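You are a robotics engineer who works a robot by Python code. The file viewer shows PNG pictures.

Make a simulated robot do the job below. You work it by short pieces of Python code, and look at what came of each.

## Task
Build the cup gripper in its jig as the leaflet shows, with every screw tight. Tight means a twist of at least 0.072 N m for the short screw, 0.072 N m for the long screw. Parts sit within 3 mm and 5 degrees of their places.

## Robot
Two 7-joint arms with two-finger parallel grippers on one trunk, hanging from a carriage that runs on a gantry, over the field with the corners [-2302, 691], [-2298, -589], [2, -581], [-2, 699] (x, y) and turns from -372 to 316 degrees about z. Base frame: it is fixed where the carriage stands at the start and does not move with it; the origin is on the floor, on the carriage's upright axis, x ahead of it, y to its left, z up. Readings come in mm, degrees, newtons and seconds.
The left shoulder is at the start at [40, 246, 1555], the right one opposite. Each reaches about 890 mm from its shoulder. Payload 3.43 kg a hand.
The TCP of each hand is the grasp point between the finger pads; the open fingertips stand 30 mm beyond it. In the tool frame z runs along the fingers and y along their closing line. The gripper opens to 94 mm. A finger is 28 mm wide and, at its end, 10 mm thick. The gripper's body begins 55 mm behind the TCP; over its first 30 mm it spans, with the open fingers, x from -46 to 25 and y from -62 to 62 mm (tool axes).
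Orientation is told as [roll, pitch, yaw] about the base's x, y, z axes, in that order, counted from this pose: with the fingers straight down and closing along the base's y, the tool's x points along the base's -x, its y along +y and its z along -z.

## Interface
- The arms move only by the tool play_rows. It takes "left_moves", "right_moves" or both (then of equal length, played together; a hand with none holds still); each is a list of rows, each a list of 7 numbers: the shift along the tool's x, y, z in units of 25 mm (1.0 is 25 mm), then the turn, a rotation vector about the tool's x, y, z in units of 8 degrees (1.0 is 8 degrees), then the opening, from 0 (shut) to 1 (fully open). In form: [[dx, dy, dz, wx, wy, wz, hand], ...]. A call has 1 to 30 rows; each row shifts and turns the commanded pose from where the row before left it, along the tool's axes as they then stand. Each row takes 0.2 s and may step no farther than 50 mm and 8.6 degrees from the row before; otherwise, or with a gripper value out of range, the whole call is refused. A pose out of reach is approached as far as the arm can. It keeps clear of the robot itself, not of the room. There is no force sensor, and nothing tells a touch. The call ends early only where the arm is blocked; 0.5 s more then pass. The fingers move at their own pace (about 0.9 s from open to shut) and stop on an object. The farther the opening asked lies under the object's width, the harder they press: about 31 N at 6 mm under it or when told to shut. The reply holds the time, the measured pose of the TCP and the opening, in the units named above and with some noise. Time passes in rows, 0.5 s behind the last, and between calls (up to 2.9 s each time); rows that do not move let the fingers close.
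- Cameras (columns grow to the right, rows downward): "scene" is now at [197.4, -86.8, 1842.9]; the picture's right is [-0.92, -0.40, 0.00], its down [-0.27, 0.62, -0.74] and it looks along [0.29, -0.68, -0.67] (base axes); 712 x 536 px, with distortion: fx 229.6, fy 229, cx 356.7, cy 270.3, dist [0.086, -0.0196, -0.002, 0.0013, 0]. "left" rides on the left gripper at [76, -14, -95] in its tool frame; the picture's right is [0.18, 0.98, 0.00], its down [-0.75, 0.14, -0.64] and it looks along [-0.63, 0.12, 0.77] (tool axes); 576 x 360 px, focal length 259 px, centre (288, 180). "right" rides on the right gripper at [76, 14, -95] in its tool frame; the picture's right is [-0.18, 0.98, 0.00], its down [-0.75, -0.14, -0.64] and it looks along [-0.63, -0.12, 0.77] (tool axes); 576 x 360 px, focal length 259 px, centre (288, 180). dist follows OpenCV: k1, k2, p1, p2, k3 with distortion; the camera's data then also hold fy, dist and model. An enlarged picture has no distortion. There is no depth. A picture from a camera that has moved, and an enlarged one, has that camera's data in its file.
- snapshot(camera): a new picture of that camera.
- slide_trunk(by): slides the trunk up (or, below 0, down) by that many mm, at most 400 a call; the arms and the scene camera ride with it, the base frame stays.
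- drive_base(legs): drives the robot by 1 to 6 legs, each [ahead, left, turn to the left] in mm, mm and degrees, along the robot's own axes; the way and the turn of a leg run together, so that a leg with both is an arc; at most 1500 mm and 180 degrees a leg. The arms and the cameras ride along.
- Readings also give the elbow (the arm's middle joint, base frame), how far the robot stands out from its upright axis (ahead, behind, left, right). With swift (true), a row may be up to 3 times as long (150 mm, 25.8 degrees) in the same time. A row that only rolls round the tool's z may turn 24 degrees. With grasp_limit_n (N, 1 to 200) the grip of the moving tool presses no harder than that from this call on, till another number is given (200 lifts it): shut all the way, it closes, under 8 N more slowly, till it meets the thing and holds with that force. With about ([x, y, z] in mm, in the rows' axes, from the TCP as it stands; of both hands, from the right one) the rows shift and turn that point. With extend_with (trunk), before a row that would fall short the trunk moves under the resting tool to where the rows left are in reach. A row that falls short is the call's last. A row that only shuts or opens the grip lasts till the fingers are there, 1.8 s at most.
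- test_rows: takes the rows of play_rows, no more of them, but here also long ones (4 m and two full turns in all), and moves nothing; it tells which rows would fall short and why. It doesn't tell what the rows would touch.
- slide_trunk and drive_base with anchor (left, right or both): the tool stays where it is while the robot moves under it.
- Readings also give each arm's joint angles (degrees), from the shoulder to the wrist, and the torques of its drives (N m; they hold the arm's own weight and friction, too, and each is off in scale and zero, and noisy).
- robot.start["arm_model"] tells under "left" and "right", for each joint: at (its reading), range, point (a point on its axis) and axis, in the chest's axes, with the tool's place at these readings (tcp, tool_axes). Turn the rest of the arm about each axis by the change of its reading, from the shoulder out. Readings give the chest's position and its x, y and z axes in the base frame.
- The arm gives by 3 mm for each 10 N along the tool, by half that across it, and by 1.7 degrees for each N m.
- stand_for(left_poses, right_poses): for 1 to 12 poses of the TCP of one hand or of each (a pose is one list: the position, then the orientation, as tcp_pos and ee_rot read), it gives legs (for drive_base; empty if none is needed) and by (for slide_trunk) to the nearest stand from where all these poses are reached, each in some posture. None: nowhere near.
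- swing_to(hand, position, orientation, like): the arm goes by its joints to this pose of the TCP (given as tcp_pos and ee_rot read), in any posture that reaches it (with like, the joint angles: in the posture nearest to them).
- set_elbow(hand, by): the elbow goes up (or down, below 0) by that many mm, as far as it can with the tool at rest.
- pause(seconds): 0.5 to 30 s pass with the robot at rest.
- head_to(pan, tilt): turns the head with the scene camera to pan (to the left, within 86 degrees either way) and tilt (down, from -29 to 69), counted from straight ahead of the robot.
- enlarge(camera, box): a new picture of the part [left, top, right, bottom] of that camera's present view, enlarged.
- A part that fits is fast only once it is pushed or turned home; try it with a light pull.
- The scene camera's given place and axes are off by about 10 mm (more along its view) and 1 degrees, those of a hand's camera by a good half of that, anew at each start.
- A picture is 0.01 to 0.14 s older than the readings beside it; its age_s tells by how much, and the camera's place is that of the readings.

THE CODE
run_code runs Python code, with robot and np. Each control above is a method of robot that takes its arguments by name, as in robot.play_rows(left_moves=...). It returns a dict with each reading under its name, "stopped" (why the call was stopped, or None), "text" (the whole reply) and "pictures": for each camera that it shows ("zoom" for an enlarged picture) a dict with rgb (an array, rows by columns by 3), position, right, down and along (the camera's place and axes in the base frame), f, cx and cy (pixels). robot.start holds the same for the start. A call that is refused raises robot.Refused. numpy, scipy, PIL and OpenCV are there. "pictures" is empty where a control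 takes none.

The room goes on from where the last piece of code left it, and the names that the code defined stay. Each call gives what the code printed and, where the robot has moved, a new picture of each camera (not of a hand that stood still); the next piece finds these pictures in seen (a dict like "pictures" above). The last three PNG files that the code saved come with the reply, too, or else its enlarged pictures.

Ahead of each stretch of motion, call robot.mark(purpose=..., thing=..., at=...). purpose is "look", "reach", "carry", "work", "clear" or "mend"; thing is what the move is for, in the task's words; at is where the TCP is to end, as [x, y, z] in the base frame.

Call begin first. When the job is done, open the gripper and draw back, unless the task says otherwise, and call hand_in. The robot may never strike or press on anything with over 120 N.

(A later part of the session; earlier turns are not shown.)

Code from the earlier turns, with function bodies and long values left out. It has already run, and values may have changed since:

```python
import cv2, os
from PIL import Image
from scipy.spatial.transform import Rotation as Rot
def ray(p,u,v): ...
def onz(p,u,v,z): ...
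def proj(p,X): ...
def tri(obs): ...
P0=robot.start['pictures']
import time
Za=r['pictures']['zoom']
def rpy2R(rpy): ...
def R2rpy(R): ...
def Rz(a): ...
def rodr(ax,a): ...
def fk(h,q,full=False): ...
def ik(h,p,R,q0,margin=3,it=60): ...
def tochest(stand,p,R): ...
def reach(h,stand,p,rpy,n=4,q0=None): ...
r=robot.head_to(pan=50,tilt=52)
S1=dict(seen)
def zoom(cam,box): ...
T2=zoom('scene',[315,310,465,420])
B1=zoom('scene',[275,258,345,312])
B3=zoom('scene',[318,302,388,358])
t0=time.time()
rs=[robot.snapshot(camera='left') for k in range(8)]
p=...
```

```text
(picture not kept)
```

```python
np.set_printoptions(precision=4)
def rel(rd,p,h):
    R=rpy2R(rd[h+'_ee_rot']); return R.T@(p['position']-np.array(rd[h+'_tcp_pos'])), R.T@p['right'],R.T@p['down'],R.T@p['along']
for h in ('left','right'):
    print(rel(robot.start,P0[h],h)); print(rel(r,S1[h],h))
def mosaic(cam,box=None,s=6):
    """sharp pinhole mosaic of box (in the camera's own pixels) at scale s; hand cameras only"""
    if box is None: box=[0,0,576,360]
    tw,th=576/s,360/s
    l,t,rr,b=box
    W=int(round((rr-l)*s));H=int(round((b-t)*s))
    out=np.zeros((H,W,3),np.uint8);meta=None
    nx=int(np.ceil((rr-l)/tw-1e-6));ny=int(np.ceil((b-t)/th-1e-6))
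    for j in range(ny):
        for i in range(nx):
            x0=min(l+i*tw,576-tw);y0=min(t+j*th,360-th)
            z=zoom(cam,[x0,y0,x0+tw,y0+th])
            if meta is None:
                meta={k:v for k,v in z.items() if k!='rgb'}; meta['cx']=(288-l)*s; meta['cy']=(180-t)*s
            ox=int(round(meta['cx']-z['cx']));oy=int(round(meta['cy']-z['cy']))
            im=z['rgb'];xs=max(0,-ox);ys=max(0,-oy);xe=min(im.shape[1],W-ox);ye=min(im.shape[0],H-oy)
            out[oy+ys:oy+ye,ox+xs:ox+xe]=im[ys:ye,xs:xe]
    meta['rgb']=out;meta['cam']=cam
    return meta
def save(p,name='a.png',gain=1.0,gamma=1.0,scale=1):
    im=p['rgb'] if isinstance(p,dict) else p
    im=np.clip(255*(im/255.*gain)**gamma,0,255).astype(np.uint8)
    if scale!=1: im=cv2.resize(im,None,fx=scale,fy=scale,interpolation=cv2.INTER_CUBIC if scale>1 else cv2.INTER_AREA)
    Image.fromarray(im).save(name)
t0=time.time()
V={}
V['l1']=mosaic('left',s=3); print(time.time()-t0)
V['r1']=mosaic('right',s=3)
save(V['l1'],'a.png'); save(V['r1'],'b.png')
np.set_printoptions(precision=2)
```

```text
(array([ 75.1356, -14.6644, -94.2058]), array([ 0.1827,  0.9832, -0.0019]), array([-0.7539,  0.1389, -0.6421]), array([-0.6311,  0.1187,  0.7666]))
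(array([ 75.823 , -12.4698, -95.1325]), array([ 0.1836,  0.983 , -0.0002]), array([-0.7547,  0.1408, -0.6408]), array([-0.6298,  0.1178,  0.7677]))
(array([ 77.1,  11.6, -94.4]), array([-0.1846,  0.9828,  0.0006]), array([-0.754 , -0.1412, -0.6414]), array([-0.6304, -0.1189,  0.7672]))
(array([ 74.113 ,  12.7177, -93.6   ]), array([-0.186 ,  0.9825,  0.0004]), array([-0.7519, -0.1421, -0.6438]), array([-0.6325, -0.12  ,  0.7653]))
8.169511556625366
at 9 s; pictures: a.png, b.png
```

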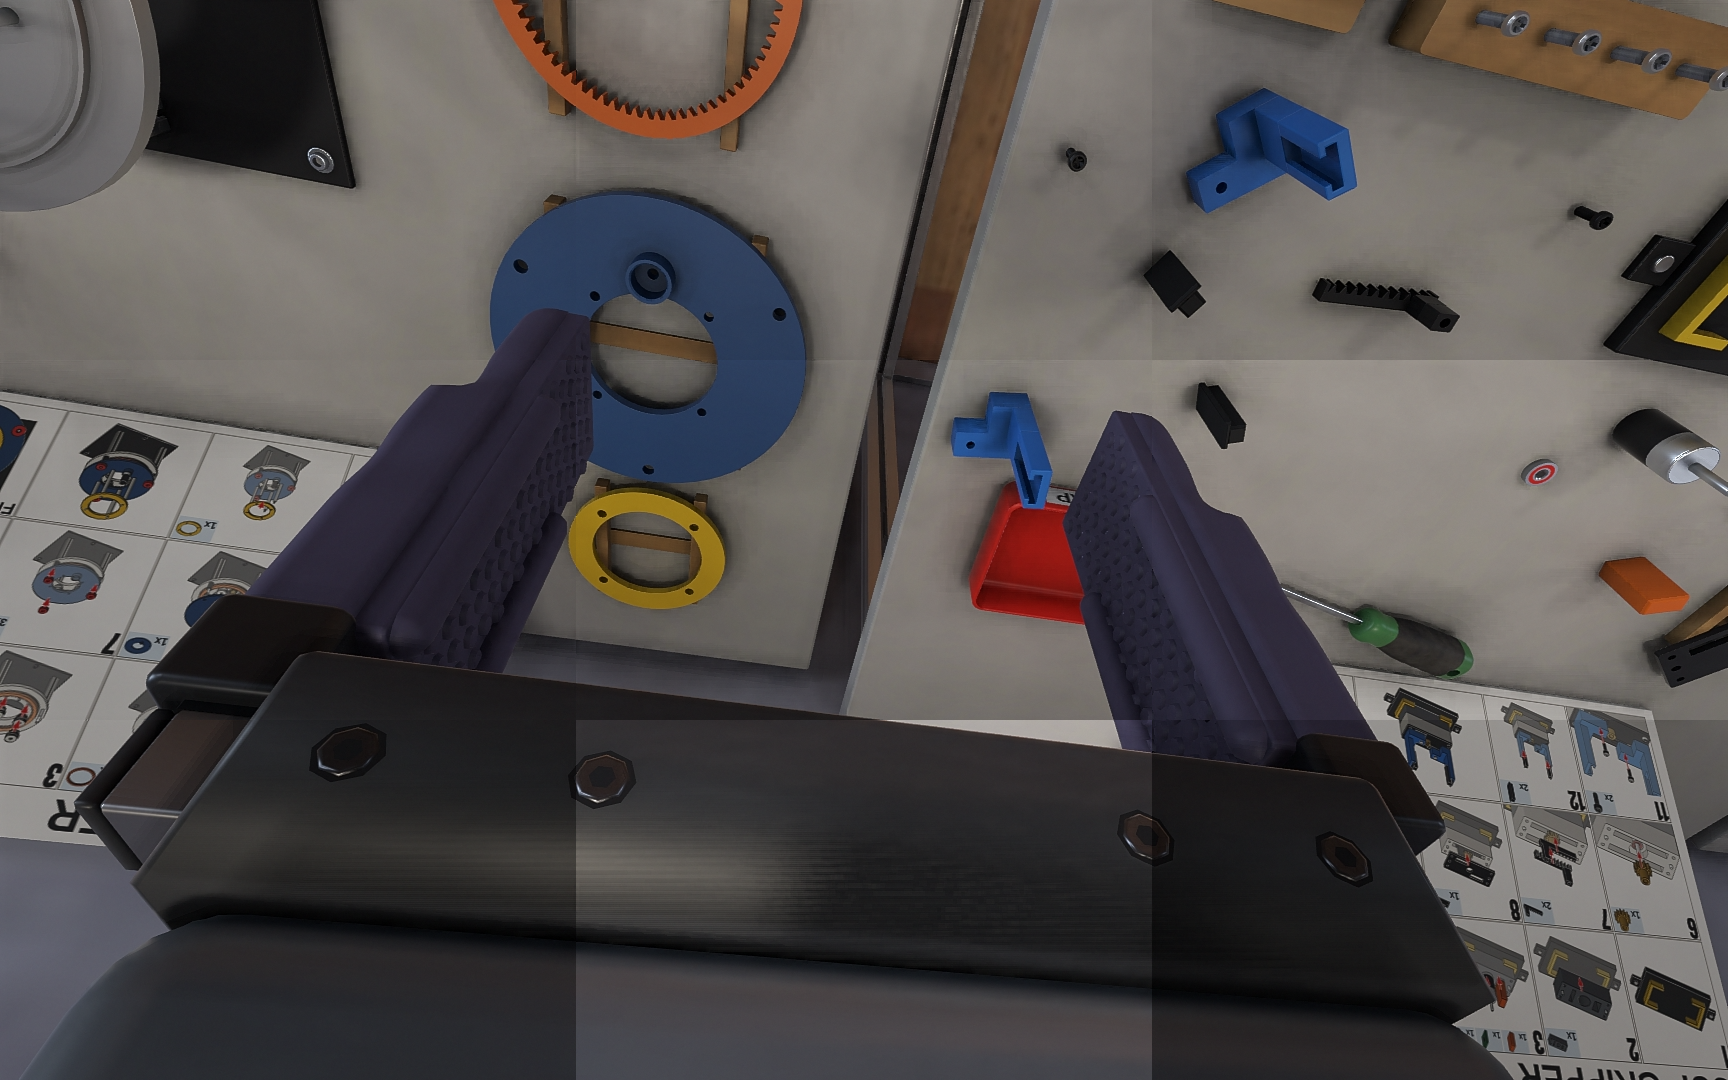

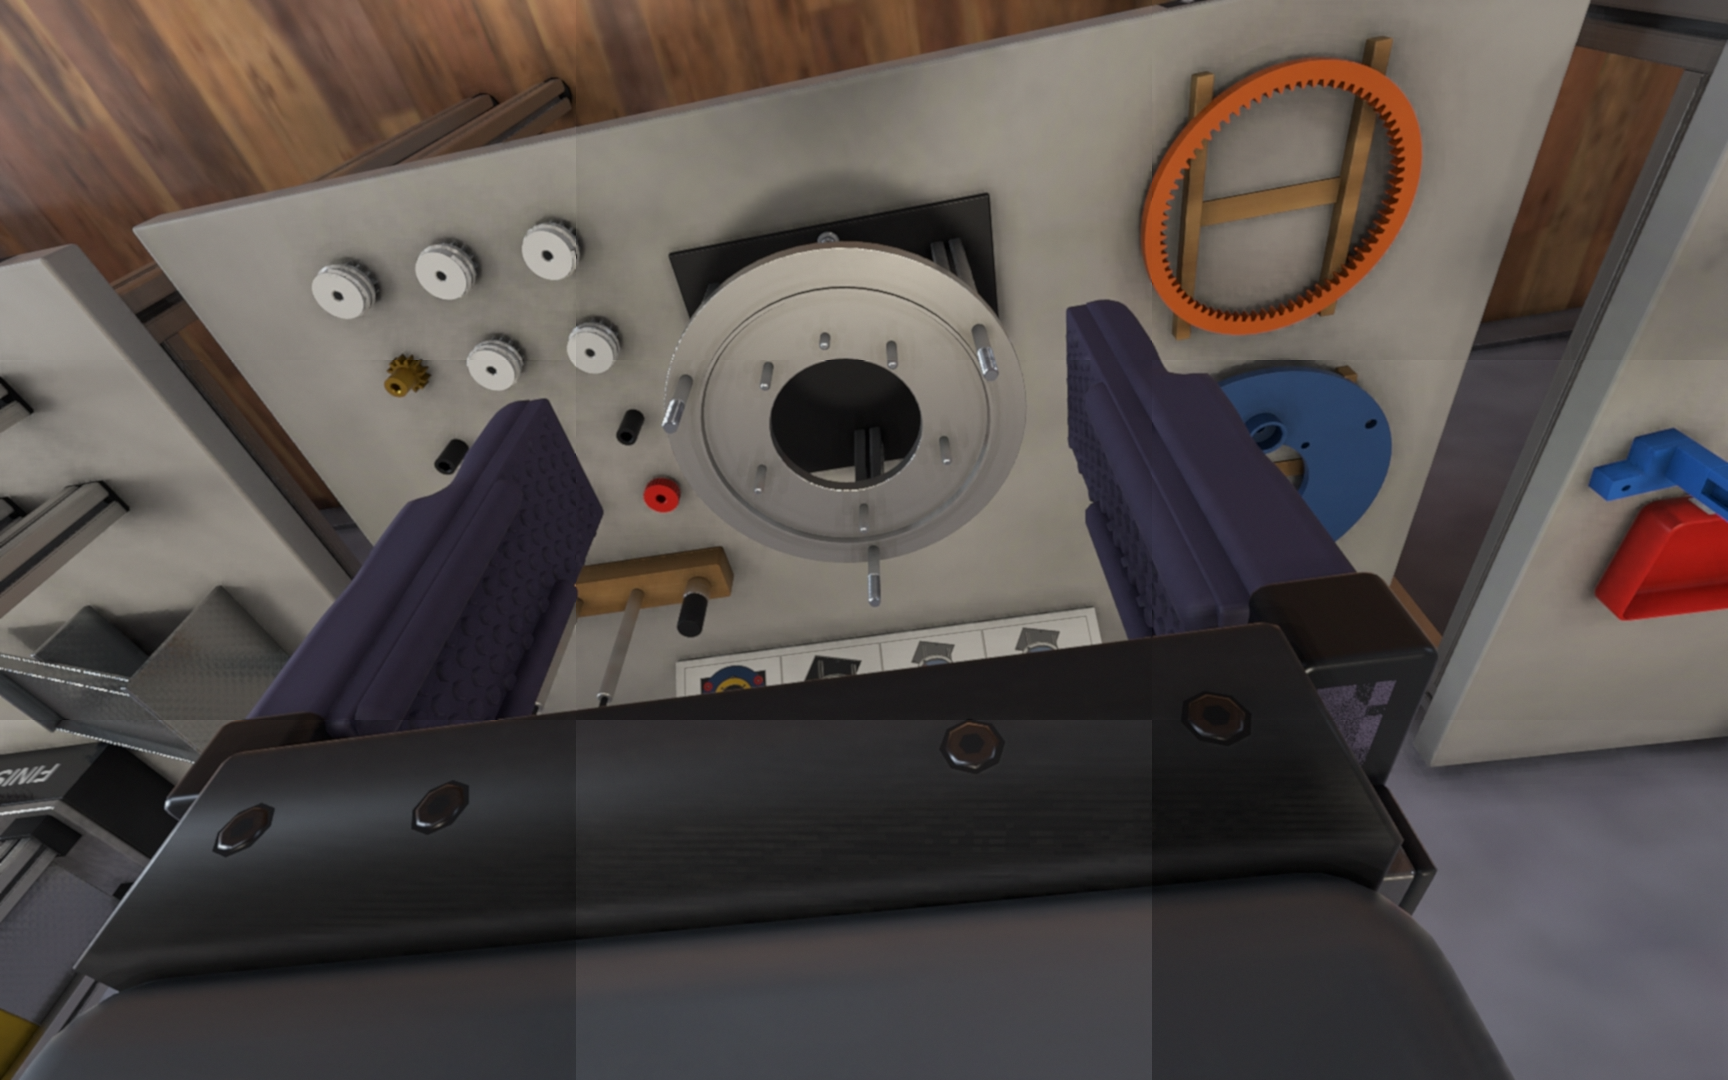

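```python
l1=V['l1']
print('bearing',tri([(B3,515,123),(l1,1541,472)]))
print('jig bolt',tri([(B3,352,362),(l1,1664,263)]))
print('screwS1',tri([(B3,415,478),(l1,1601,218)]))
print('screwS2',tri([(T2,474,471),(l1,1076,160)]))
print('fing hole',tri([(T2,399,390),(l1,1221,187)]))
print('fing2 hole',tri([(T2,618,323),(l1,970,445)]))
print('rack post',tri([(B3,612,476),(l1,1443,321)]))
print('long',[tri([(T2,*a),(l1,*b)]) for a,b in [((256,384),(1517,22)),((227,348),(1589,42)),((199,312),(1659,61))]])
print('base holes',[onz(B1,u,v,885) for u,v in [(47,193),(100,150),(236,251),(181,297)]])
print('base holes2',tri([(B1,181,297),(Za,372,90)]),tri([(B1,47,193),(Za,281,69)]))
print('jig bolts',onz(B3,112,84,860),onz(B3,352,362,860))
```

```text
bearing (array([ 405.54, -906.14,  873.38]), [4.08, 4.08])
jig bolt (array([ 364.64, -774.7 ,  877.54]), [5.95, 5.95])
screwS1 (array([ 306.12, -760.68,  886.59]), [5.42, 5.42])
screwS2 (array([  37.38, -780.5 ,  911.3 ]), [4.81, 4.81])
fing hole (array([ 109.28, -779.96,  902.64]), [5.22, 5.22])
fing2 hole (array([  32.54, -935.33,  915.08]), [0.42, 0.42])
rack post (array([ 249.16, -818.  ,  906.39]), [4.36, 4.36])
long [(array([ 180.69, -697.58,  923.19]), [7.0, 7.0]), (array([ 213.35, -697.63,  922.55]), [7.3, 7.3]), (array([ 246.87, -697.95,  921.08]), [7.17, 7.17])]
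base holes [array([ 851.2, -685.2,  885. ]), array([ 858.53, -719.57,  885.  ]), array([ 758.14, -740.61,  885.  ]), array([ 751.52, -705.4 ,  885.  ])]
base holes2 (array([ 788.28, -714.12,  835.96]), [0.96, 0.96]) (array([ 878.22, -690.1 ,  853.23]), [0.46, 0.46])
jig bolts [ 550.69 -770.93  860.  ] [ 369.14 -772.76  860.  ]
at 9 s; pictures: none, as the robot has not moved
```

```python
from scipy.spatial.transform import Slerp
def track(h,stand,q0,poses,n=8):
    q=np.array(q0,float);out=[]
    p0,Rr0=fk(h,q)
    for p,rpy in poses:
        p1,Rr1=tochest(stand,p,rpy2R(rpy));w=Rot.from_matrix(Rr1@Rr0.T).as_rotvec();emax=0
        for s in np.linspace(0,1,n+1)[1:]:
            q,e=ik(h,p0+(p1-p0)*s,Rot.from_rotvec(w*s).as_matrix()@Rr0,q);emax=max(emax,e)
        out.append((q.copy(),e,emax));p0,Rr0=p1,Rr1
    return out
poses=[([460,-770,1020],[0,0,-45]),([805,-712,1000],[0,0,-12]),([805,-712,900],[0,0,-12]),([460,-772,900],[0,0,0]),([460,-772,1020],[0,0,0]),([725,-864,900],[0,0,-25]),([670,-985,900],[0,0,-55]),([460,-772,1020],[0,0,-90]),([385,-670,900],[0,0,-90]),([240,-815,900],[0,0,0]),([460,-772,1020],[0,0,90])]
for stand in [(0,-580,-90,1400),(0,-580,-90,1350),(0,-560,-90,1380),(0,-580,-75,1350),(0,-580,-105,1400)]:
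    print(stand)
    for (p,rpy),(q,e,em) in zip(poses,track('left',stand,r['left_joint angles'],poses)): print('  ',p,rpy[2],q.round(0),round(e),round(em))
print('dropper pins',tri([(V['r1'],873,598),(S1['scene'],540,512)]), onz(V['r1'],845,420,960), onz(V['r1'],988,195,865))
```

```text
(0, -580, -90, 1400)
   [460, -770, 1020] -45 [ -12.  -17.   53.  137.   -0. -112.  -10.] 16 25
   [805, -712, 1000] -12 [   6.   32.   78.   72.    3. -104.   -5.] 0 19
   [805, -712, 900] -12 [  6.  31.  79.  57.   3. -89.  -5.] 0 0
   [460, -772, 900] 0 [-17. -15.  46. 120.  15. -98.  27.] 0 0
   [460, -772, 1020] 0 [ -12.  -17.   53.  137.   -0. -112.   35.] 16 16
   [725, -864, 900] -25 [ 12.  23.  62.  66.  -7. -92.   8.] 0 12
   [670, -985, 900] -55 [ 20.  24.  47.  58. -16. -89.  -1.] 0 0
   [460, -772, 1020] -90 [ -12.  -17.   53.  137.   -0. -112.  -55.] 16 16
   [385, -670, 900] -90 [ -34.  -20.   30.  129.   71.  -92. -107.] 0 7
   [240, -815, 900] 0 [-20.  26. -34. 124.  77. -99.  55.] 0 0
   [460, -772, 1020] 90 [ -12.  -17.   53.  137.   -0. -112.  125.] 16 16
(0, -580, -90, 1350)
   [460, -770, 1020] -45 [ -12.  -17.   53.  141.   -0. -112.  -10.] 42 44
   [805, -712, 1000] -12 [   6.   34.   78.   77.    1. -111.   -3.] 0 43
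   [805, -712, 900] -12 [  6.  31.  79.  65.   1. -97.  -4.] 0 0
   [460, -772, 900] 0 [ -16.  -15.   49.  127.    8. -106.   32.] 0 0
   [460, -772, 1020] 0 [ -12.  -16.   53.  141.   -0. -112.   35.] 42 42
   [725, -864, 900] -25 [  13.   23.   62.   74.   -4. -100.    5.] 0 36
   [670, -985, 900] -55 [ 21.  22.  48.  67. -13. -98.  -4.] 0 0
   [460, -772, 1020] -90 [ -12.  -16.   53.  141.   -0. -112.  -55.] 42 42
   [385, -670, 900] -90 [-41. -20.  30. 139.  50. -97. -84.] 0 33
   [240, -815, 900] 0 [ -29.   22.  -20.  135.   40. -102.   79.] 0 0
   [460, -772, 1020] 90 [ -12.  -16.   53.  141.   -0. -112.  125.] 42 42
(0, -560, -90, 1380)
   [460, -770, 1020] -45 [ -12.  -15.   50.  138.   -0. -112.   -6.] 27 29
   [805, -712, 1000] -12 [   7.   33.   76.   73.    2. -107.   -2.] 0 29
   [805, -712, 900] -12 [  7.  32.  76.  59.   2. -92.  -2.] 0 0
   [460, -772, 900] 0 [ -16.  -12.   44.  121.   12. -101.   33.] 0 0
   [460, -772, 1020] 0 [ -12.  -15.   50.  138.   -0. -112.   39.] 27 27
   [725, -864, 900] -25 [ 14.  24.  59.  67.  -7. -94.   9.] 0 23
   [670, -985, 900] -55 [ 23.  25.  45.  57. -15. -91.   0.] 0 0
   [460, -772, 1020] -90 [ -12.  -15.   50.  138.   -0. -112.  -51.] 27 27
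   [385, -670, 900] -90 [-37. -20.  29. 133.  49. -94. -84.] 0 18
   [240, -815, 900] 0 [ -22.   23.  -26.  127.   57. -101.   67.] 0 0
   [460, -772, 1020] 90 [ -12.  -15.   50.  138.   -0. -112.  129.] 27 27
(0, -580, -75, 1350)
   [460, -770, 1020] -45 [ -13.   -7.   29.  138.   -0. -112.    0.] 44 44
   [805, -712, 1000] -12 [  21.   31.   53.   73.    1. -110.    3.] 0 45
   [805, -712, 900] -12 [ 19.  29.  54.  61.   1. -95.   3.] 0 0
   [460, -772, 900] 0 [ -14.   -3.   24.  121.   11. -107.   41.] 0 0
   [460, -772, 1020] 0 [ -13.   -7.   29.  138.   -0. -112.   46.] 44 44
   [725, -864, 900] -25 [ 25.  21.  39.  65.  -6. -97.  13.] 0 39
   [670, -985, 900] -55 [ 36.  19.  25.  51. -15. -92.   3.] 0 0
   [460, -772, 1020] -90 [ -13.   -7.   29.  138.   -0. -112.  -44.] 44 44
   [385, -670, 900] -90 [-33. -20.  28. 137.   1. -99. -50.] 0 35
   [240, -815, 900] 0 [ -20.   10.  -20.  127.    9. -106.   88.] 0 0
   [460, -772, 1020] 90 [ -13.   -7.   29.  138.   -0. -112.  136.] 44 44
(0, -580, -105, 1400)
   [460, -770, 1020] -45 [ -16.  -20.   70.  138.   19. -112.  -28.] 15 35
   [805, -712, 1000] -12 [  -9.   34.  103.   68.    4. -103.  -12.] 0 19
   [805, -712, 900] -12 [ -8.  34. 104.  52.   4. -87. -12.] 0 0
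   [460, -772, 900] 0 [-14. -20.  65. 120.  37. -98.   2.] 0 0
   [460, -772, 1020] 0 [ -15.  -20.   70.  138.   18. -112.   18.] 15 15
   [725, -864, 900] -25 [  2.  24.  86.  68.  -6. -93.   0.] 0 11
   [670, -985, 900] -55 [  9.  25.  71.  66. -15. -92.  -8.] 0 0
   [460, -772, 1020] -90 [ -15.  -20.   70.  138.   18. -112.  -72.] 15 15
   [385, -670, 900] -90 [ -38.  -20.   41.  127.   81. -102. -111.] 23 23
   [240, -815, 900] 0 [-38.  12. -13. 130.  80. -91.  42.] 0 20
   [460, -772, 1020] 90 [ -15.  -20.   70.  138.   18. -112.  108.] 15 15
dropper pins (array([-421.68, -907.54,  866.41]), [80.74, 80.74]) [-471.25 -757.25  960.  ] [-383.97 -693.16  865.  ]
at 9 s; pictures: none, as the robot has not moved
```

```python
for stand in [(0,-578,-90,1440)]:
    for (p,rpy),(q,e,em) in zip(poses,track('left',stand,r['left_joint angles'],poses)): print('  ',p,rpy[2],q.round(0),round(e),round(em))
robot.mark(purpose='reach',thing='base housing',at=[-57,-1038,1071])
r=robot.drive_base(legs=[[248,-3,0]])
print(r['stopped'],r['robot x, y, heading'])
r=robot.slide_trunk(by=-115,anchor='right')
print(r['text'])
```

```text
[460, -770, 1020] -45 [ -19.  -10.   44.  131.   16. -111.  -15.] 0 19
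   [805, -712, 1000] -12 [  6.  32.  74.  66.  18. -98. -17.] 0 0
   [805, -712, 900] -12 [  9.  33.  78.  46.  15. -81. -17.] 0 0
   [460, -772, 900] 0 [-16. -12.  40. 112.  40. -92.   9.] 0 0
   [460, -772, 1020] 0 [ -24.   -3.   36.  130.   31. -112.   26.] 0 0
   [725, -864, 900] -25 [ 15.  23.  59.  57.  16. -85. -13.] 0 0
   [670, -985, 900] -55 [ 23.  23.  44.  50.   6. -82. -20.] 0 0
   [460, -772, 1020] -90 [  -9.  -18.   56.  131.   -6. -111.  -52.] 0 0
   [385, -670, 900] -90 [ -26.  -20.   34.  120.   81.  -89. -120.] 9 9
   [240, -815, 900] 0 [-23.  11. -23. 115.  81. -90.  35.] 0 7
   [460, -772, 1020] 90 [ -24.   -3.   36.  130.   31. -112.  116.] 0 0
None [1.8, -570.0, -89.9]
time_s: 12.1
left_tcp_pos: [-61.2, -1031.1, 1155.2]
left_ee_rot: [0.0, -0.1, -89.7]
left_finger_gap: 94.1
left_joint angles: [24.9, -11.1, -42.2, 86.5, 22.3, -113.8, 22.1]
left_joint torques: [16.77, -10.25, 1.09, 9.01, -0.45, 0.15, 0.22]
left_elbow: [161.5, -769.1, 1236.7]
right_tcp_pos: [-441.0, -874.8, 1201.3]
right_ee_rot: [0.0, 0.0, -89.7]
right_finger_gap: 94.2
right_joint angles: [-33.2, 86.6, 23.4, 126.0, -83.7, -8.1, 123.9]
right_joint torques: [7.43, 13.7, 7.23, 1.18, -0.06, -0.15, -0.15]
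right_elbow: [-586.9, -632.2, 1503.3]
right hand out of reach, approached as far as the arm can: row 1
trunk travel left (down, up): [-677.0, 104.0]
robot x, y, heading: [1.8, -570.5, -89.9]
stands out: [509.0, 94.0, 313.0, 657.0]
chest position: [0.4, -570.7, 1524.1]
chest axes: [[0.0038, -1.0, 0.0001], [1.0, 0.0038, -0.0001], [0.0001, 0.0001, 1.0]]
head pan, tilt: [49.9, 51.9]
at 12 s; pictures: scene, right, left
```

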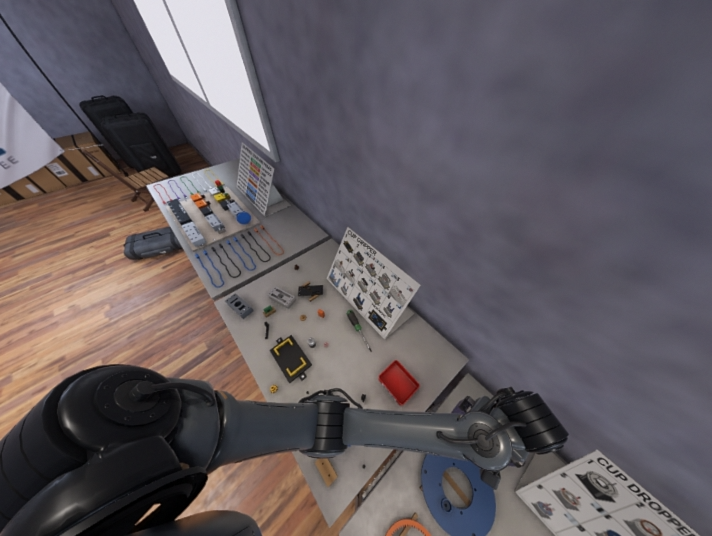

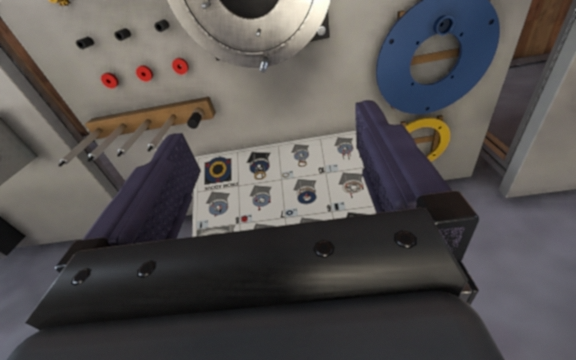

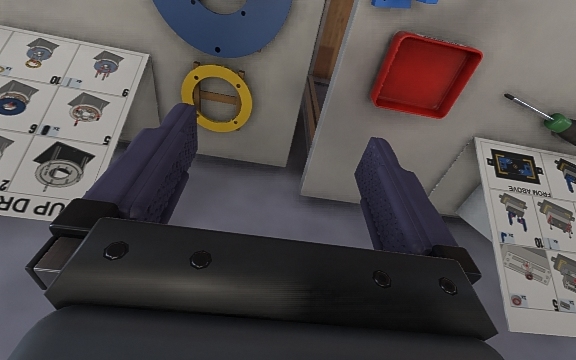

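```python
S2=dict(seen); rd2=r
V['l2']=mosaic('left',s=3); V['r2']=mosaic('right',s=3)
print('pin',tri([(V['r1'],873,598),(S2['right'],263,68)]))
print('blackcap',tri([(V['r1'],689,628),(S2['right'],193,124)]))
print('rod',tri([(V['r1'],604,700),(S2['right'],151,148)]))
print('ring hole',tri([(V['l1'],648,469),(S2['left'],218,49)]))
print(rel(r,S2['left'],'left'),rel(r,S2['right'],'right'))
Lz=mosaic('left',[470,130,576,340]); save(np.rot90(Lz['rgb'],2),'a.png')
C1=zoom('scene',[218,255,338,345]); C2=zoom('scene',[255,305,385,403]); C3=zoom('scene',[318,222,428,340])
save(C1,'b.png',gain=1.3,scale=1.5); save(C3,'c.png',gain=1.3,scale=2)
```

```text
pin (array([-480.29, -897.78,  942.43]), [1.22, 1.22])
blackcap (array([ -654.08, -1002.79,   840.1 ]), [1.95, 1.95])
rod (array([ -712.7 , -1003.67,   906.85]), [1.26, 1.26])
ring hole (array([ -168.11, -1083.09,   783.79]), [0.67, 0.67])
(array([ 76.5 , -12.2 , -94.23]), array([0.18, 0.98, 0.  ]), array([-0.75,  0.14, -0.64]), array([-0.63,  0.12,  0.77])) (array([ 74.43,  12.99, -92.5 ]), array([-0.19,  0.98, -0.  ]), array([-0.75, -0.14, -0.64]), array([-0.63, -0.12,  0.77]))
at 12 s; pictures: a.png, b.png, c.png
```

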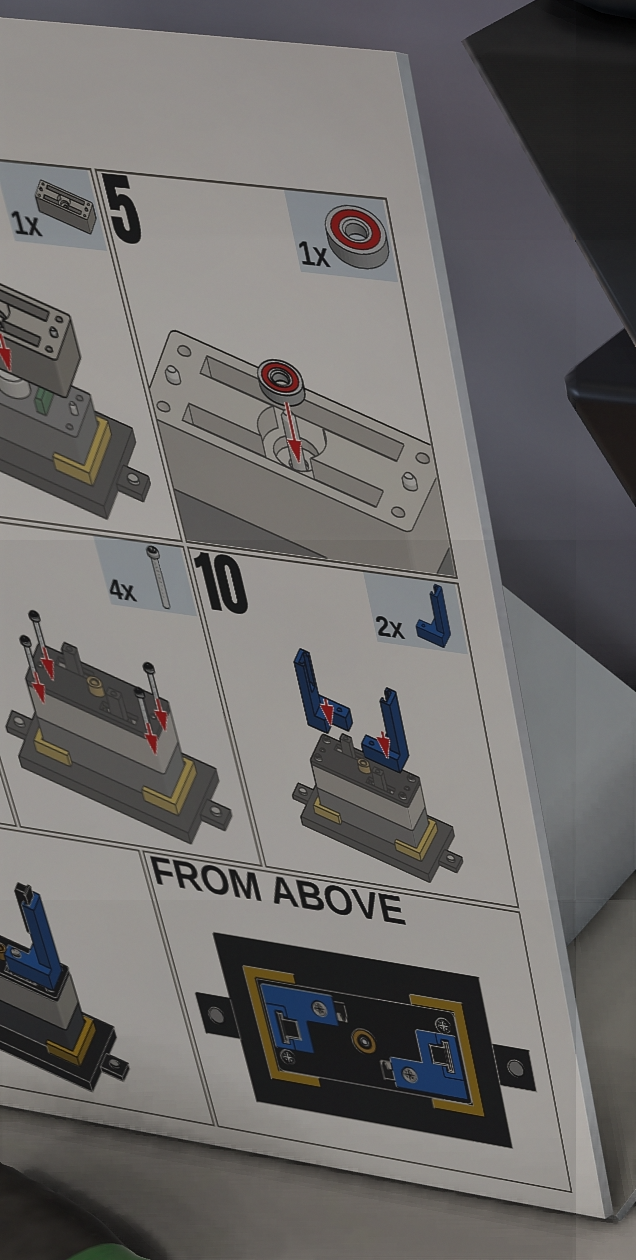

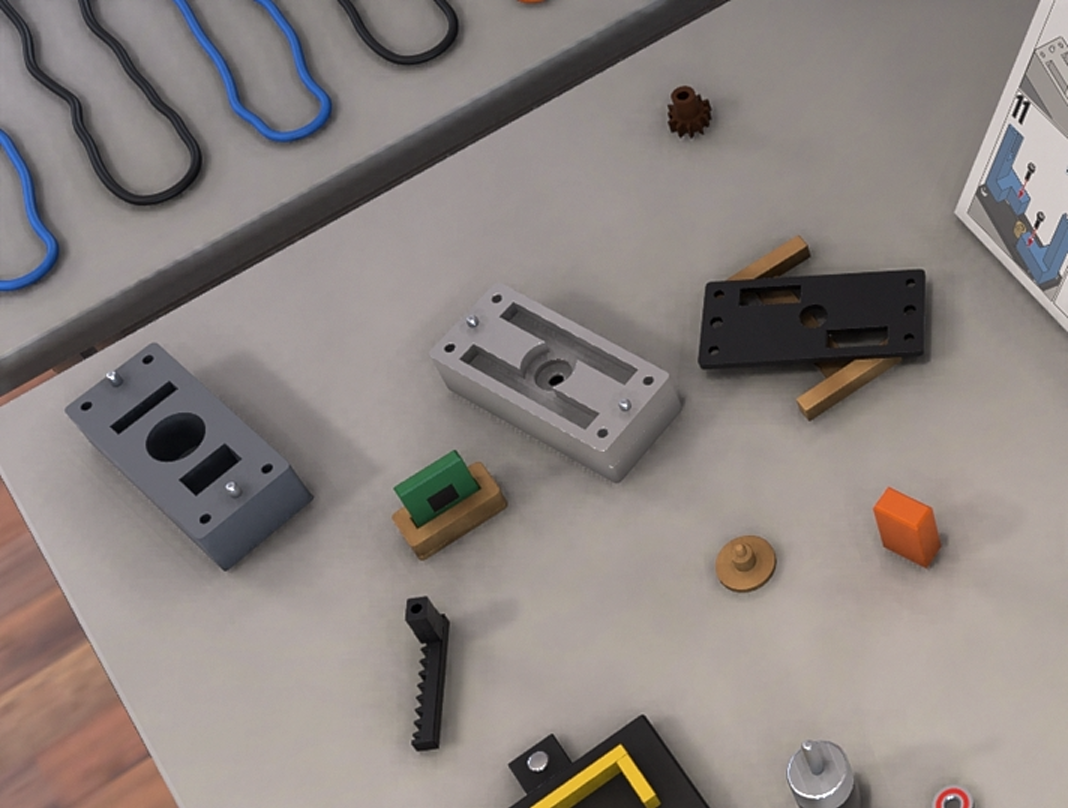

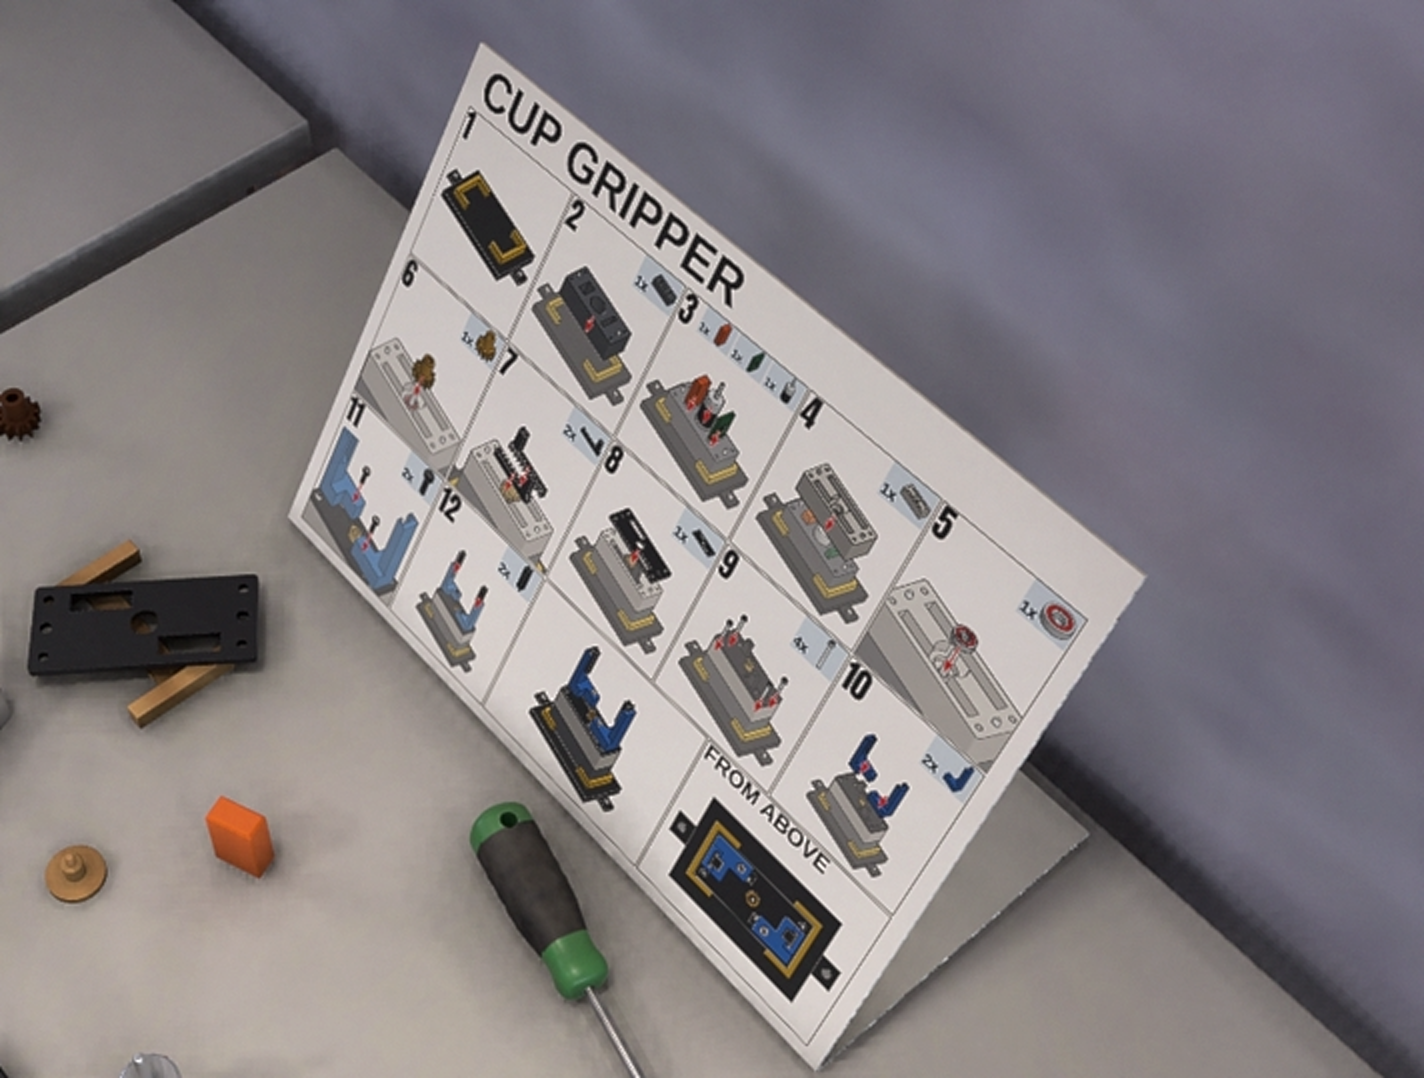

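```python
CMD={}
def setcmd(rd,h): CMD[h]=(np.array(rd[h+'_tcp_pos'],float),rpy2R(rd[h+'_ee_rot']))
GRIP={'left':1.0,'right':1.0}
def asR(o): 
    o=np.array(o,float)
    if o.shape==(): return rpy2R([0,0,float(o)])
    return rpy2R(o) if o.shape==(3,) else o
def make_rows(h,wps,vmax=45.,wmax=8.,acc=0.34,blend=0.6,slow_end=None,start=None,g0=None,roll=False):
    """wps: list of (pos, orientation, gap mm or None). Smooth rows through them; returns rows and poses."""
    p0,Rr0=CMD[h] if start is None else start
    g=GRIP[h] if g0 is None else g0
    P=[np.array(p0,float)];Rs=[Rr0];G=[g];L=[]
    for w in wps:
        P.append(np.array(w[0],float));Rs.append(asR(w[1]));G.append(G[-1] if len(w)<3 or w[2] is None else w[2]/94.)
        v=w[3] if len(w)>3 else vmax
        ang=np.degrees(Rot.from_matrix(Rs[-1]@Rs[-2].T).magnitude())
        L.append(max(np.linalg.norm(P[-1]-P[-2])/v,ang/wmax,1e-3))
    S=np.r_[0,np.cumsum(L)];tot=S[-1]
    def at(s):
        s=min(max(s,0),tot);i=min(np.searchsorted(S,s,side='right')-1,len(L)-1);u=(s-S[i])/L[i]
        w=Rot.from_matrix(Rs[i+1]@Rs[i].T).as_rotvec()
        return P[i]+(P[i+1]-P[i])*u,Rot.from_rotvec(w*u).as_matrix()@Rs[i],G[i]+(G[i+1]-G[i])*u
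    n=1
    while True:
        v=np.minimum(1,np.minimum(acc*(np.arange(n)+1),acc*(n-np.arange(n))))
        if v.sum()>=tot:break
        n+=1
    ss=np.cumsum(v)*tot/v.sum()
    rows=[];poses=[];p,R=P[0],Rs[0]
    for s in ss:
        b=min(blend,s,tot-s)
        pn=np.mean([at(s+d)[0] for d in np.linspace(-b,b,7)],0);_,Rn,gn=at(s)
        d=R.T@(pn-p)/25;w=np.degrees(Rot.from_matrix(R.T@Rn).as_rotvec())/8
        rows.append([float(x) for x in (*d,*w,min(1,max(0,gn)))]);poses.append((pn,Rn));p,R=pn,Rn
    return rows,poses
LOG=[]
def brief(rd,h):
    print('t',rd['time_s'],h,'tcp',rd[h+'_tcp_pos'],rd[h+'_ee_rot'],'gap',rd[h+'_finger_gap'],'q',rd[h+'_joint angles'],'chestz',rd['chest position'][2],'stopped',rd['stopped'])
    for ln in rd['text'].split('\n'):
        if ':' not in ln or any(w in ln for w in ('reach','block','short','limit','back')): print('  !!',ln)
def play(h,rows,poses=None,**kw):
    global RD
    RD=robot.play_rows(**{h+'_moves':rows},**kw)
    GRIP[h]=rows[-1][6]
    if poses: CMD[h]=poses[-1]
    bad=RD['stopped'] is not None or 'out of reach' in RD['text']
    if bad: setcmd(RD,h)
    brief(RD,h); 
    p=RD['pictures'].get(h)
    if p is not None:
        pt,Rt=toolfromcam(h,p); print('   cmd',CMD[h][0],'cam-tcp',pt,R2rpy(Rt))
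    LOG.append((h,CMD[h],RD))
    return not bad
def test(h,wps,**kw):
    rows,poses=make_rows(h,wps,**kw); print(len(rows),'rows:',robot.test_rows(**{h+'_moves':rows})['text'])
def go(h,wps,limit=None,**kw):
    rows,poses=make_rows(h,wps,**kw)
    assert len(rows)<=30,len(rows)
    t=robot.test_rows(**{h+'_moves':rows})['text']
    if 'every row is in reach' not in t: print('NOT PLAYED',t); return False
    return play(h,rows,poses,**({} if limit is None else {'grasp_limit_n':limit}))
# nominal mounts
def nominal(sg):
    al=np.array([-0.6305,sg*0.1185,0.7671]);ri=np.array([sg*0.1842,0.9829,0]);al/=np.linalg.norm(al);ri-=al*(ri@al);ri/=np.linalg.norm(ri)
    return np.array([76,-sg*14.,-95]),np.array([ri,np.cross(al,ri),al]).T
NOM={'left':nominal(1),'right':nominal(-1)}
def camR(p): return Rot.from_matrix(np.array([p['right'],p['down'],p['along']]).T).as_matrix()
def toolfromcam(h,p):
    t,Rc=NOM[h];Rt=camR(p)@Rc.T; return np.array(p['position'])-Rt@t,Rt
robot.mark(purpose='reach',thing='base housing',at=[-61,-1031,1070])
RD=robot.slide_trunk(by=-85); brief(RD,'left'); brief(RD,'right')
setcmd(RD,'left');setcmd(RD,'right')
test('left',[([200,-930,1030],-60),([430,-790,1000],-10)])
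test('left',[([200,-930,1030],-60),([430,-790,1000],20),([600,-750,1000],80),([805,-712,1000],168)],wmax=8.5)
```

```text
t 13.7 left tcp [-60.8, -1030.3, 1070.5] [0.0, -0.1, -89.7] gap 94.1 q [25.1, -11.1, -42.5, 86.4, 23.0, -113.9, 21.6] chestz 1439.3 stopped None
t 13.7 right tcp [-443.1, -873.9, 1115.4] [0.0, 0.0, -89.7] gap 94.2 q [-33.8, 86.6, 24.1, 126.0, -83.7, -8.0, 124.0] chestz 1439.3 stopped None
15 rows: left hand would fall short: row 3, 4 (row 3: joint 6 at its end (1 is at the shoulder); short by 20.0 mm and 2.0 degrees; another posture of the arm reaches the last pose; with extend_with the robot looks for a place from which the rows are in reach)
Traceback (most recent call last):
  File "code18", line 75, in <module>
    test('left',[([200,-930,1030],-60),([430,-790,1000],20),([600,-750,1000],80),([805,-712,1000],168)],wmax=8.5)
    ~~~~^^^^^^^^^^^^^^^^^^^^^^^^^^^^^^^^^^^^^^^^^^^^^^^^^^^^^^^^^^^^^^^^^^^^^^^^^^^^^^^^^^^^^^^^^^^^^^^^^^^^^^^^^
  File "code18", line 56, in test
    rows,poses=make_rows(h,wps,**kw); print(len(rows),'rows:',robot.test_rows(**{h+'_moves':rows})['text'])
                                                              ~~~~~~~~~~~~~~~^^^^^^^^^^^^^^^^^^^^^
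Refused: the rows must be a list of 1 to 30 entries
at 14 s; pictures: scene, right, left
```

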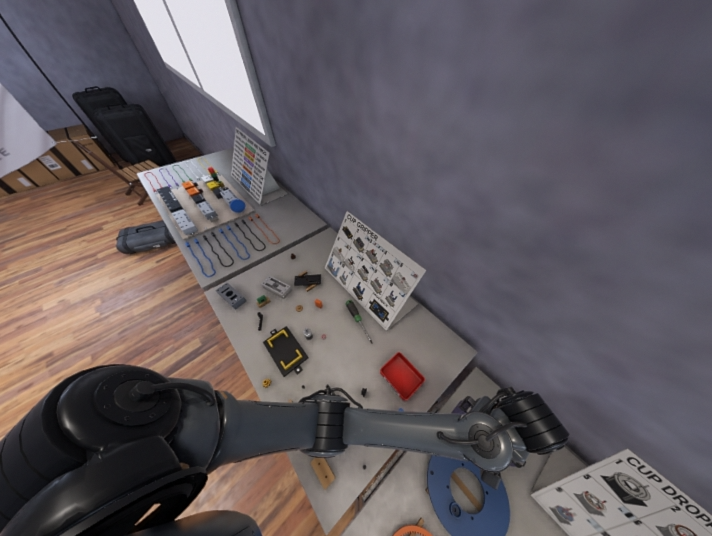

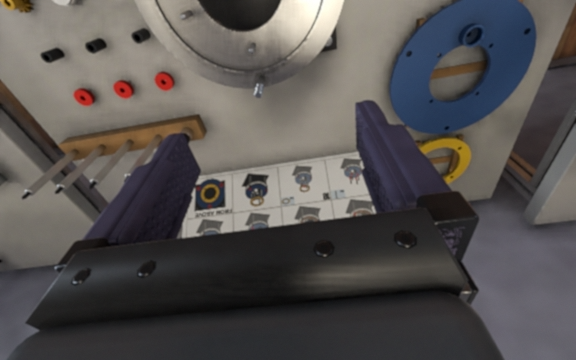

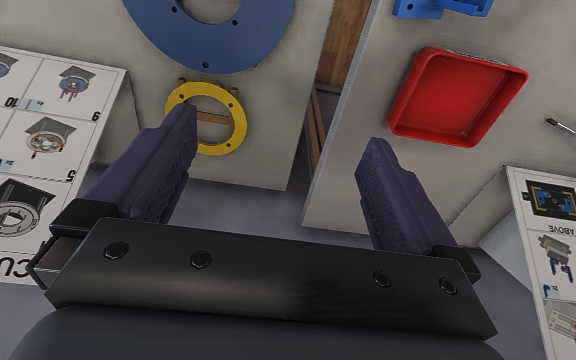

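```python
def lean(yaw,a,phi):
    d=np.array([np.cos(np.radians(phi)),np.sin(np.radians(phi)),0]);return Rot.from_rotvec(np.cross(d,[0,0,1])*np.radians(a)).as_matrix()@asR(yaw)
V['l3']=mosaic('left',s=3); S3=dict(seen)
C4=zoom('scene',[212,262,332,352]); C5=zoom('scene',[250,315,370,405])
robot.mark(purpose='reach',thing='base housing',at=[805,-712,905])
w=[([120,-975,1030],lean(-65,12,-100)),([420,-805,985],lean(5,10,-30))]
test('left',w)
go('left',w)
```

```text
16 rows: every row is in reach
t 17.2 left tcp [421.2, -807.6, 982.5] [-5.8, -7.8, 5.2] gap 94.1 q [-29.4, 13.5, 7.5, 126.7, 66.8, -97.7, 28.9] chestz 1439.4 stopped None
at 17 s; pictures: scene, left, 108_zoom.png, 109_zoom.png, 110_zoom.png
```

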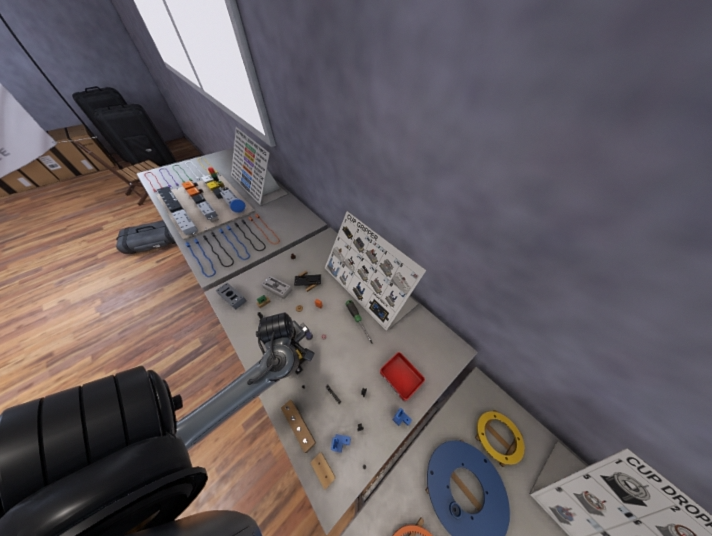

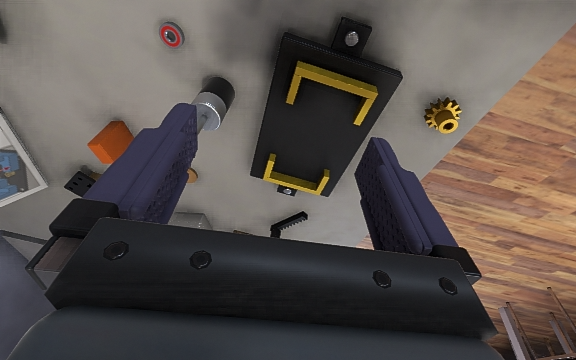

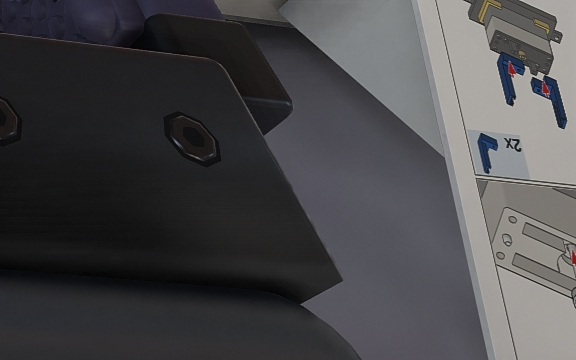

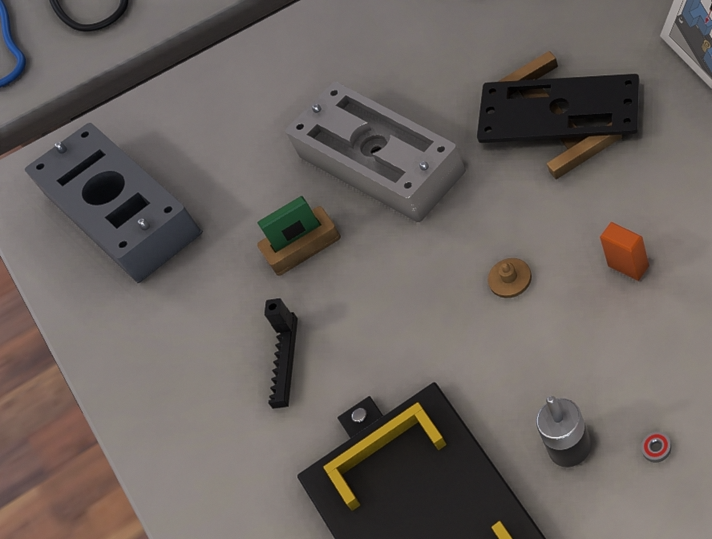

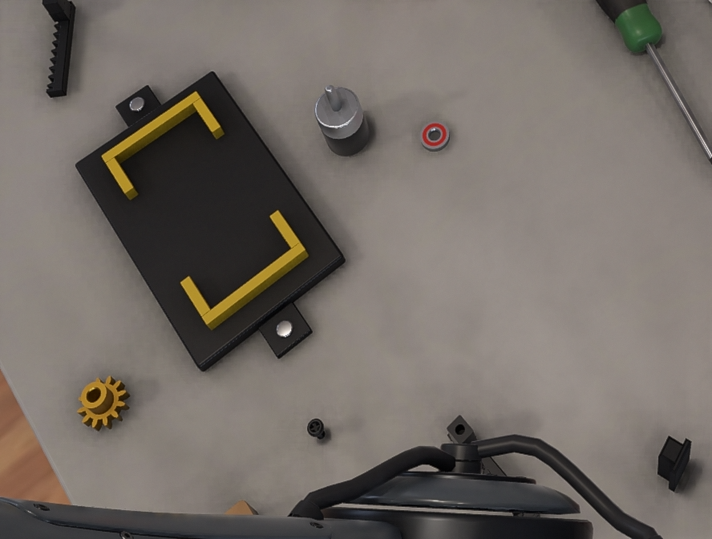

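```python
def campose(h):
    return robot.snapshot(camera=h)['pictures'][h]
def state(h):
    p=campose(h);pt,Rt=toolfromcam(h,p);print('   cam-tcp',pt,R2rpy(Rt),'| cmd',CMD[h][0],R2rpy(CMD[h][1]));return pt,Rt
state('left')
print(toolfromcam('left',V['l3']))
V['l4']=mosaic('left',[0,0,576,240],s=6)
C6=zoom('scene',[275,370,435,490]); C7=zoom('scene',[330,290,440,410])
save(V['l4'],'a.png',scale=0.5); save(C6,'b.png',gain=1.3)
```

```text
cam-tcp [ 421.65 -808.04  984.07] [-5.74 -7.93  5.16] | cmd [ 420. -805.  985.] [-5.78 -8.18  5.41]
(array([  -60.65, -1030.37,  1070.52]), array([[-0.,  1.,  0.],
       [ 1.,  0., -0.],
       [-0.,  0., -1.]]))
at 17 s; pictures: a.png, b.png
```

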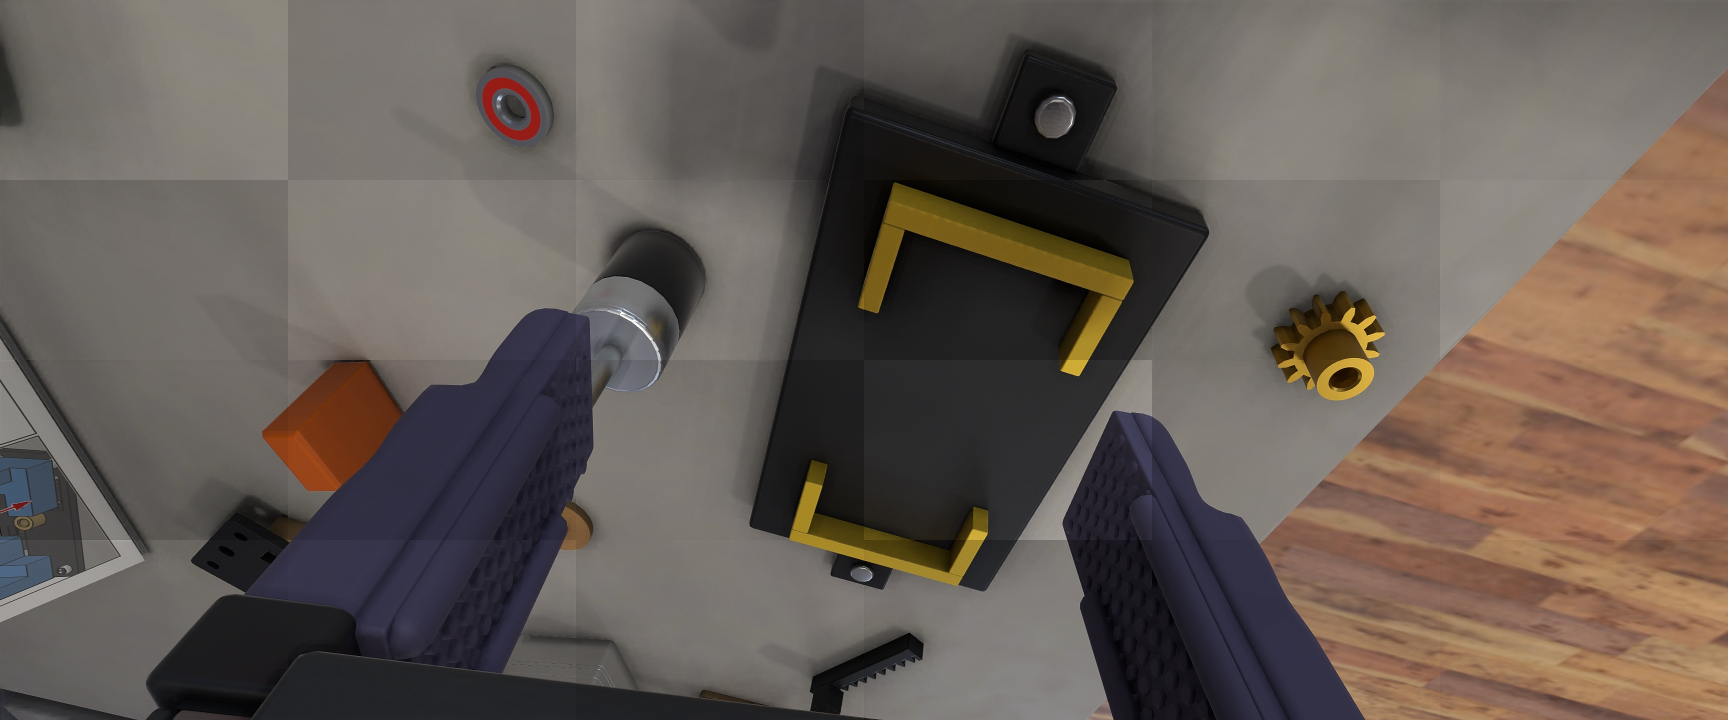

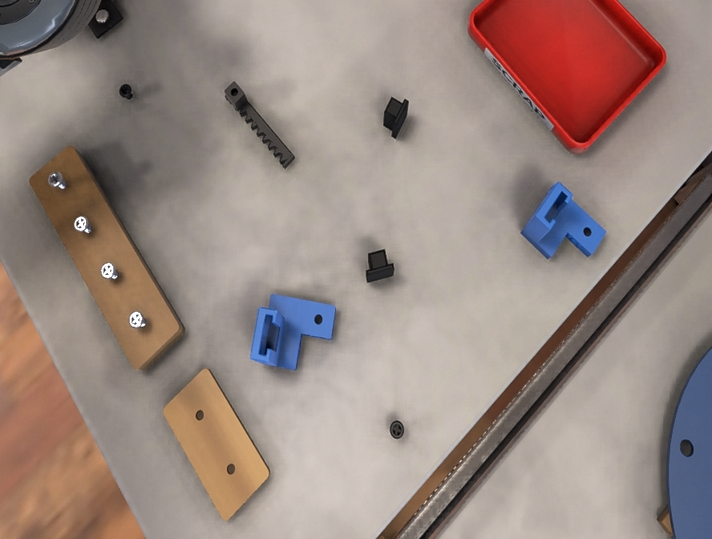

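```python
def sync(h):
    CMD[h]=toolfromcam(h,campose(h)); return CMD[h]
sync('left')
go('left',[([650,-745,985],lean(100,6,60))])
state('left')
V['l5']=mosaic('left',[0,0,576,240],s=6)
save(V['l5'],'a.png',scale=0.5)
```

```text
t 20.5 left tcp [648.8, -740.5, 986.1] [-4.1, -4.8, 100.7] gap 94.1 q [-14.1, 20.7, 42.9, 94.4, 62.9, -111.1, 87.1] chestz 1439.4 stopped None
   cam-tcp [ 650.88 -740.9   986.27] [ -4.2   -4.9  100.53] | cmd [ 650. -745.  985.] [ -3.87  -4.59 100.16]
at 20 s; pictures: scene, left, a.png
```

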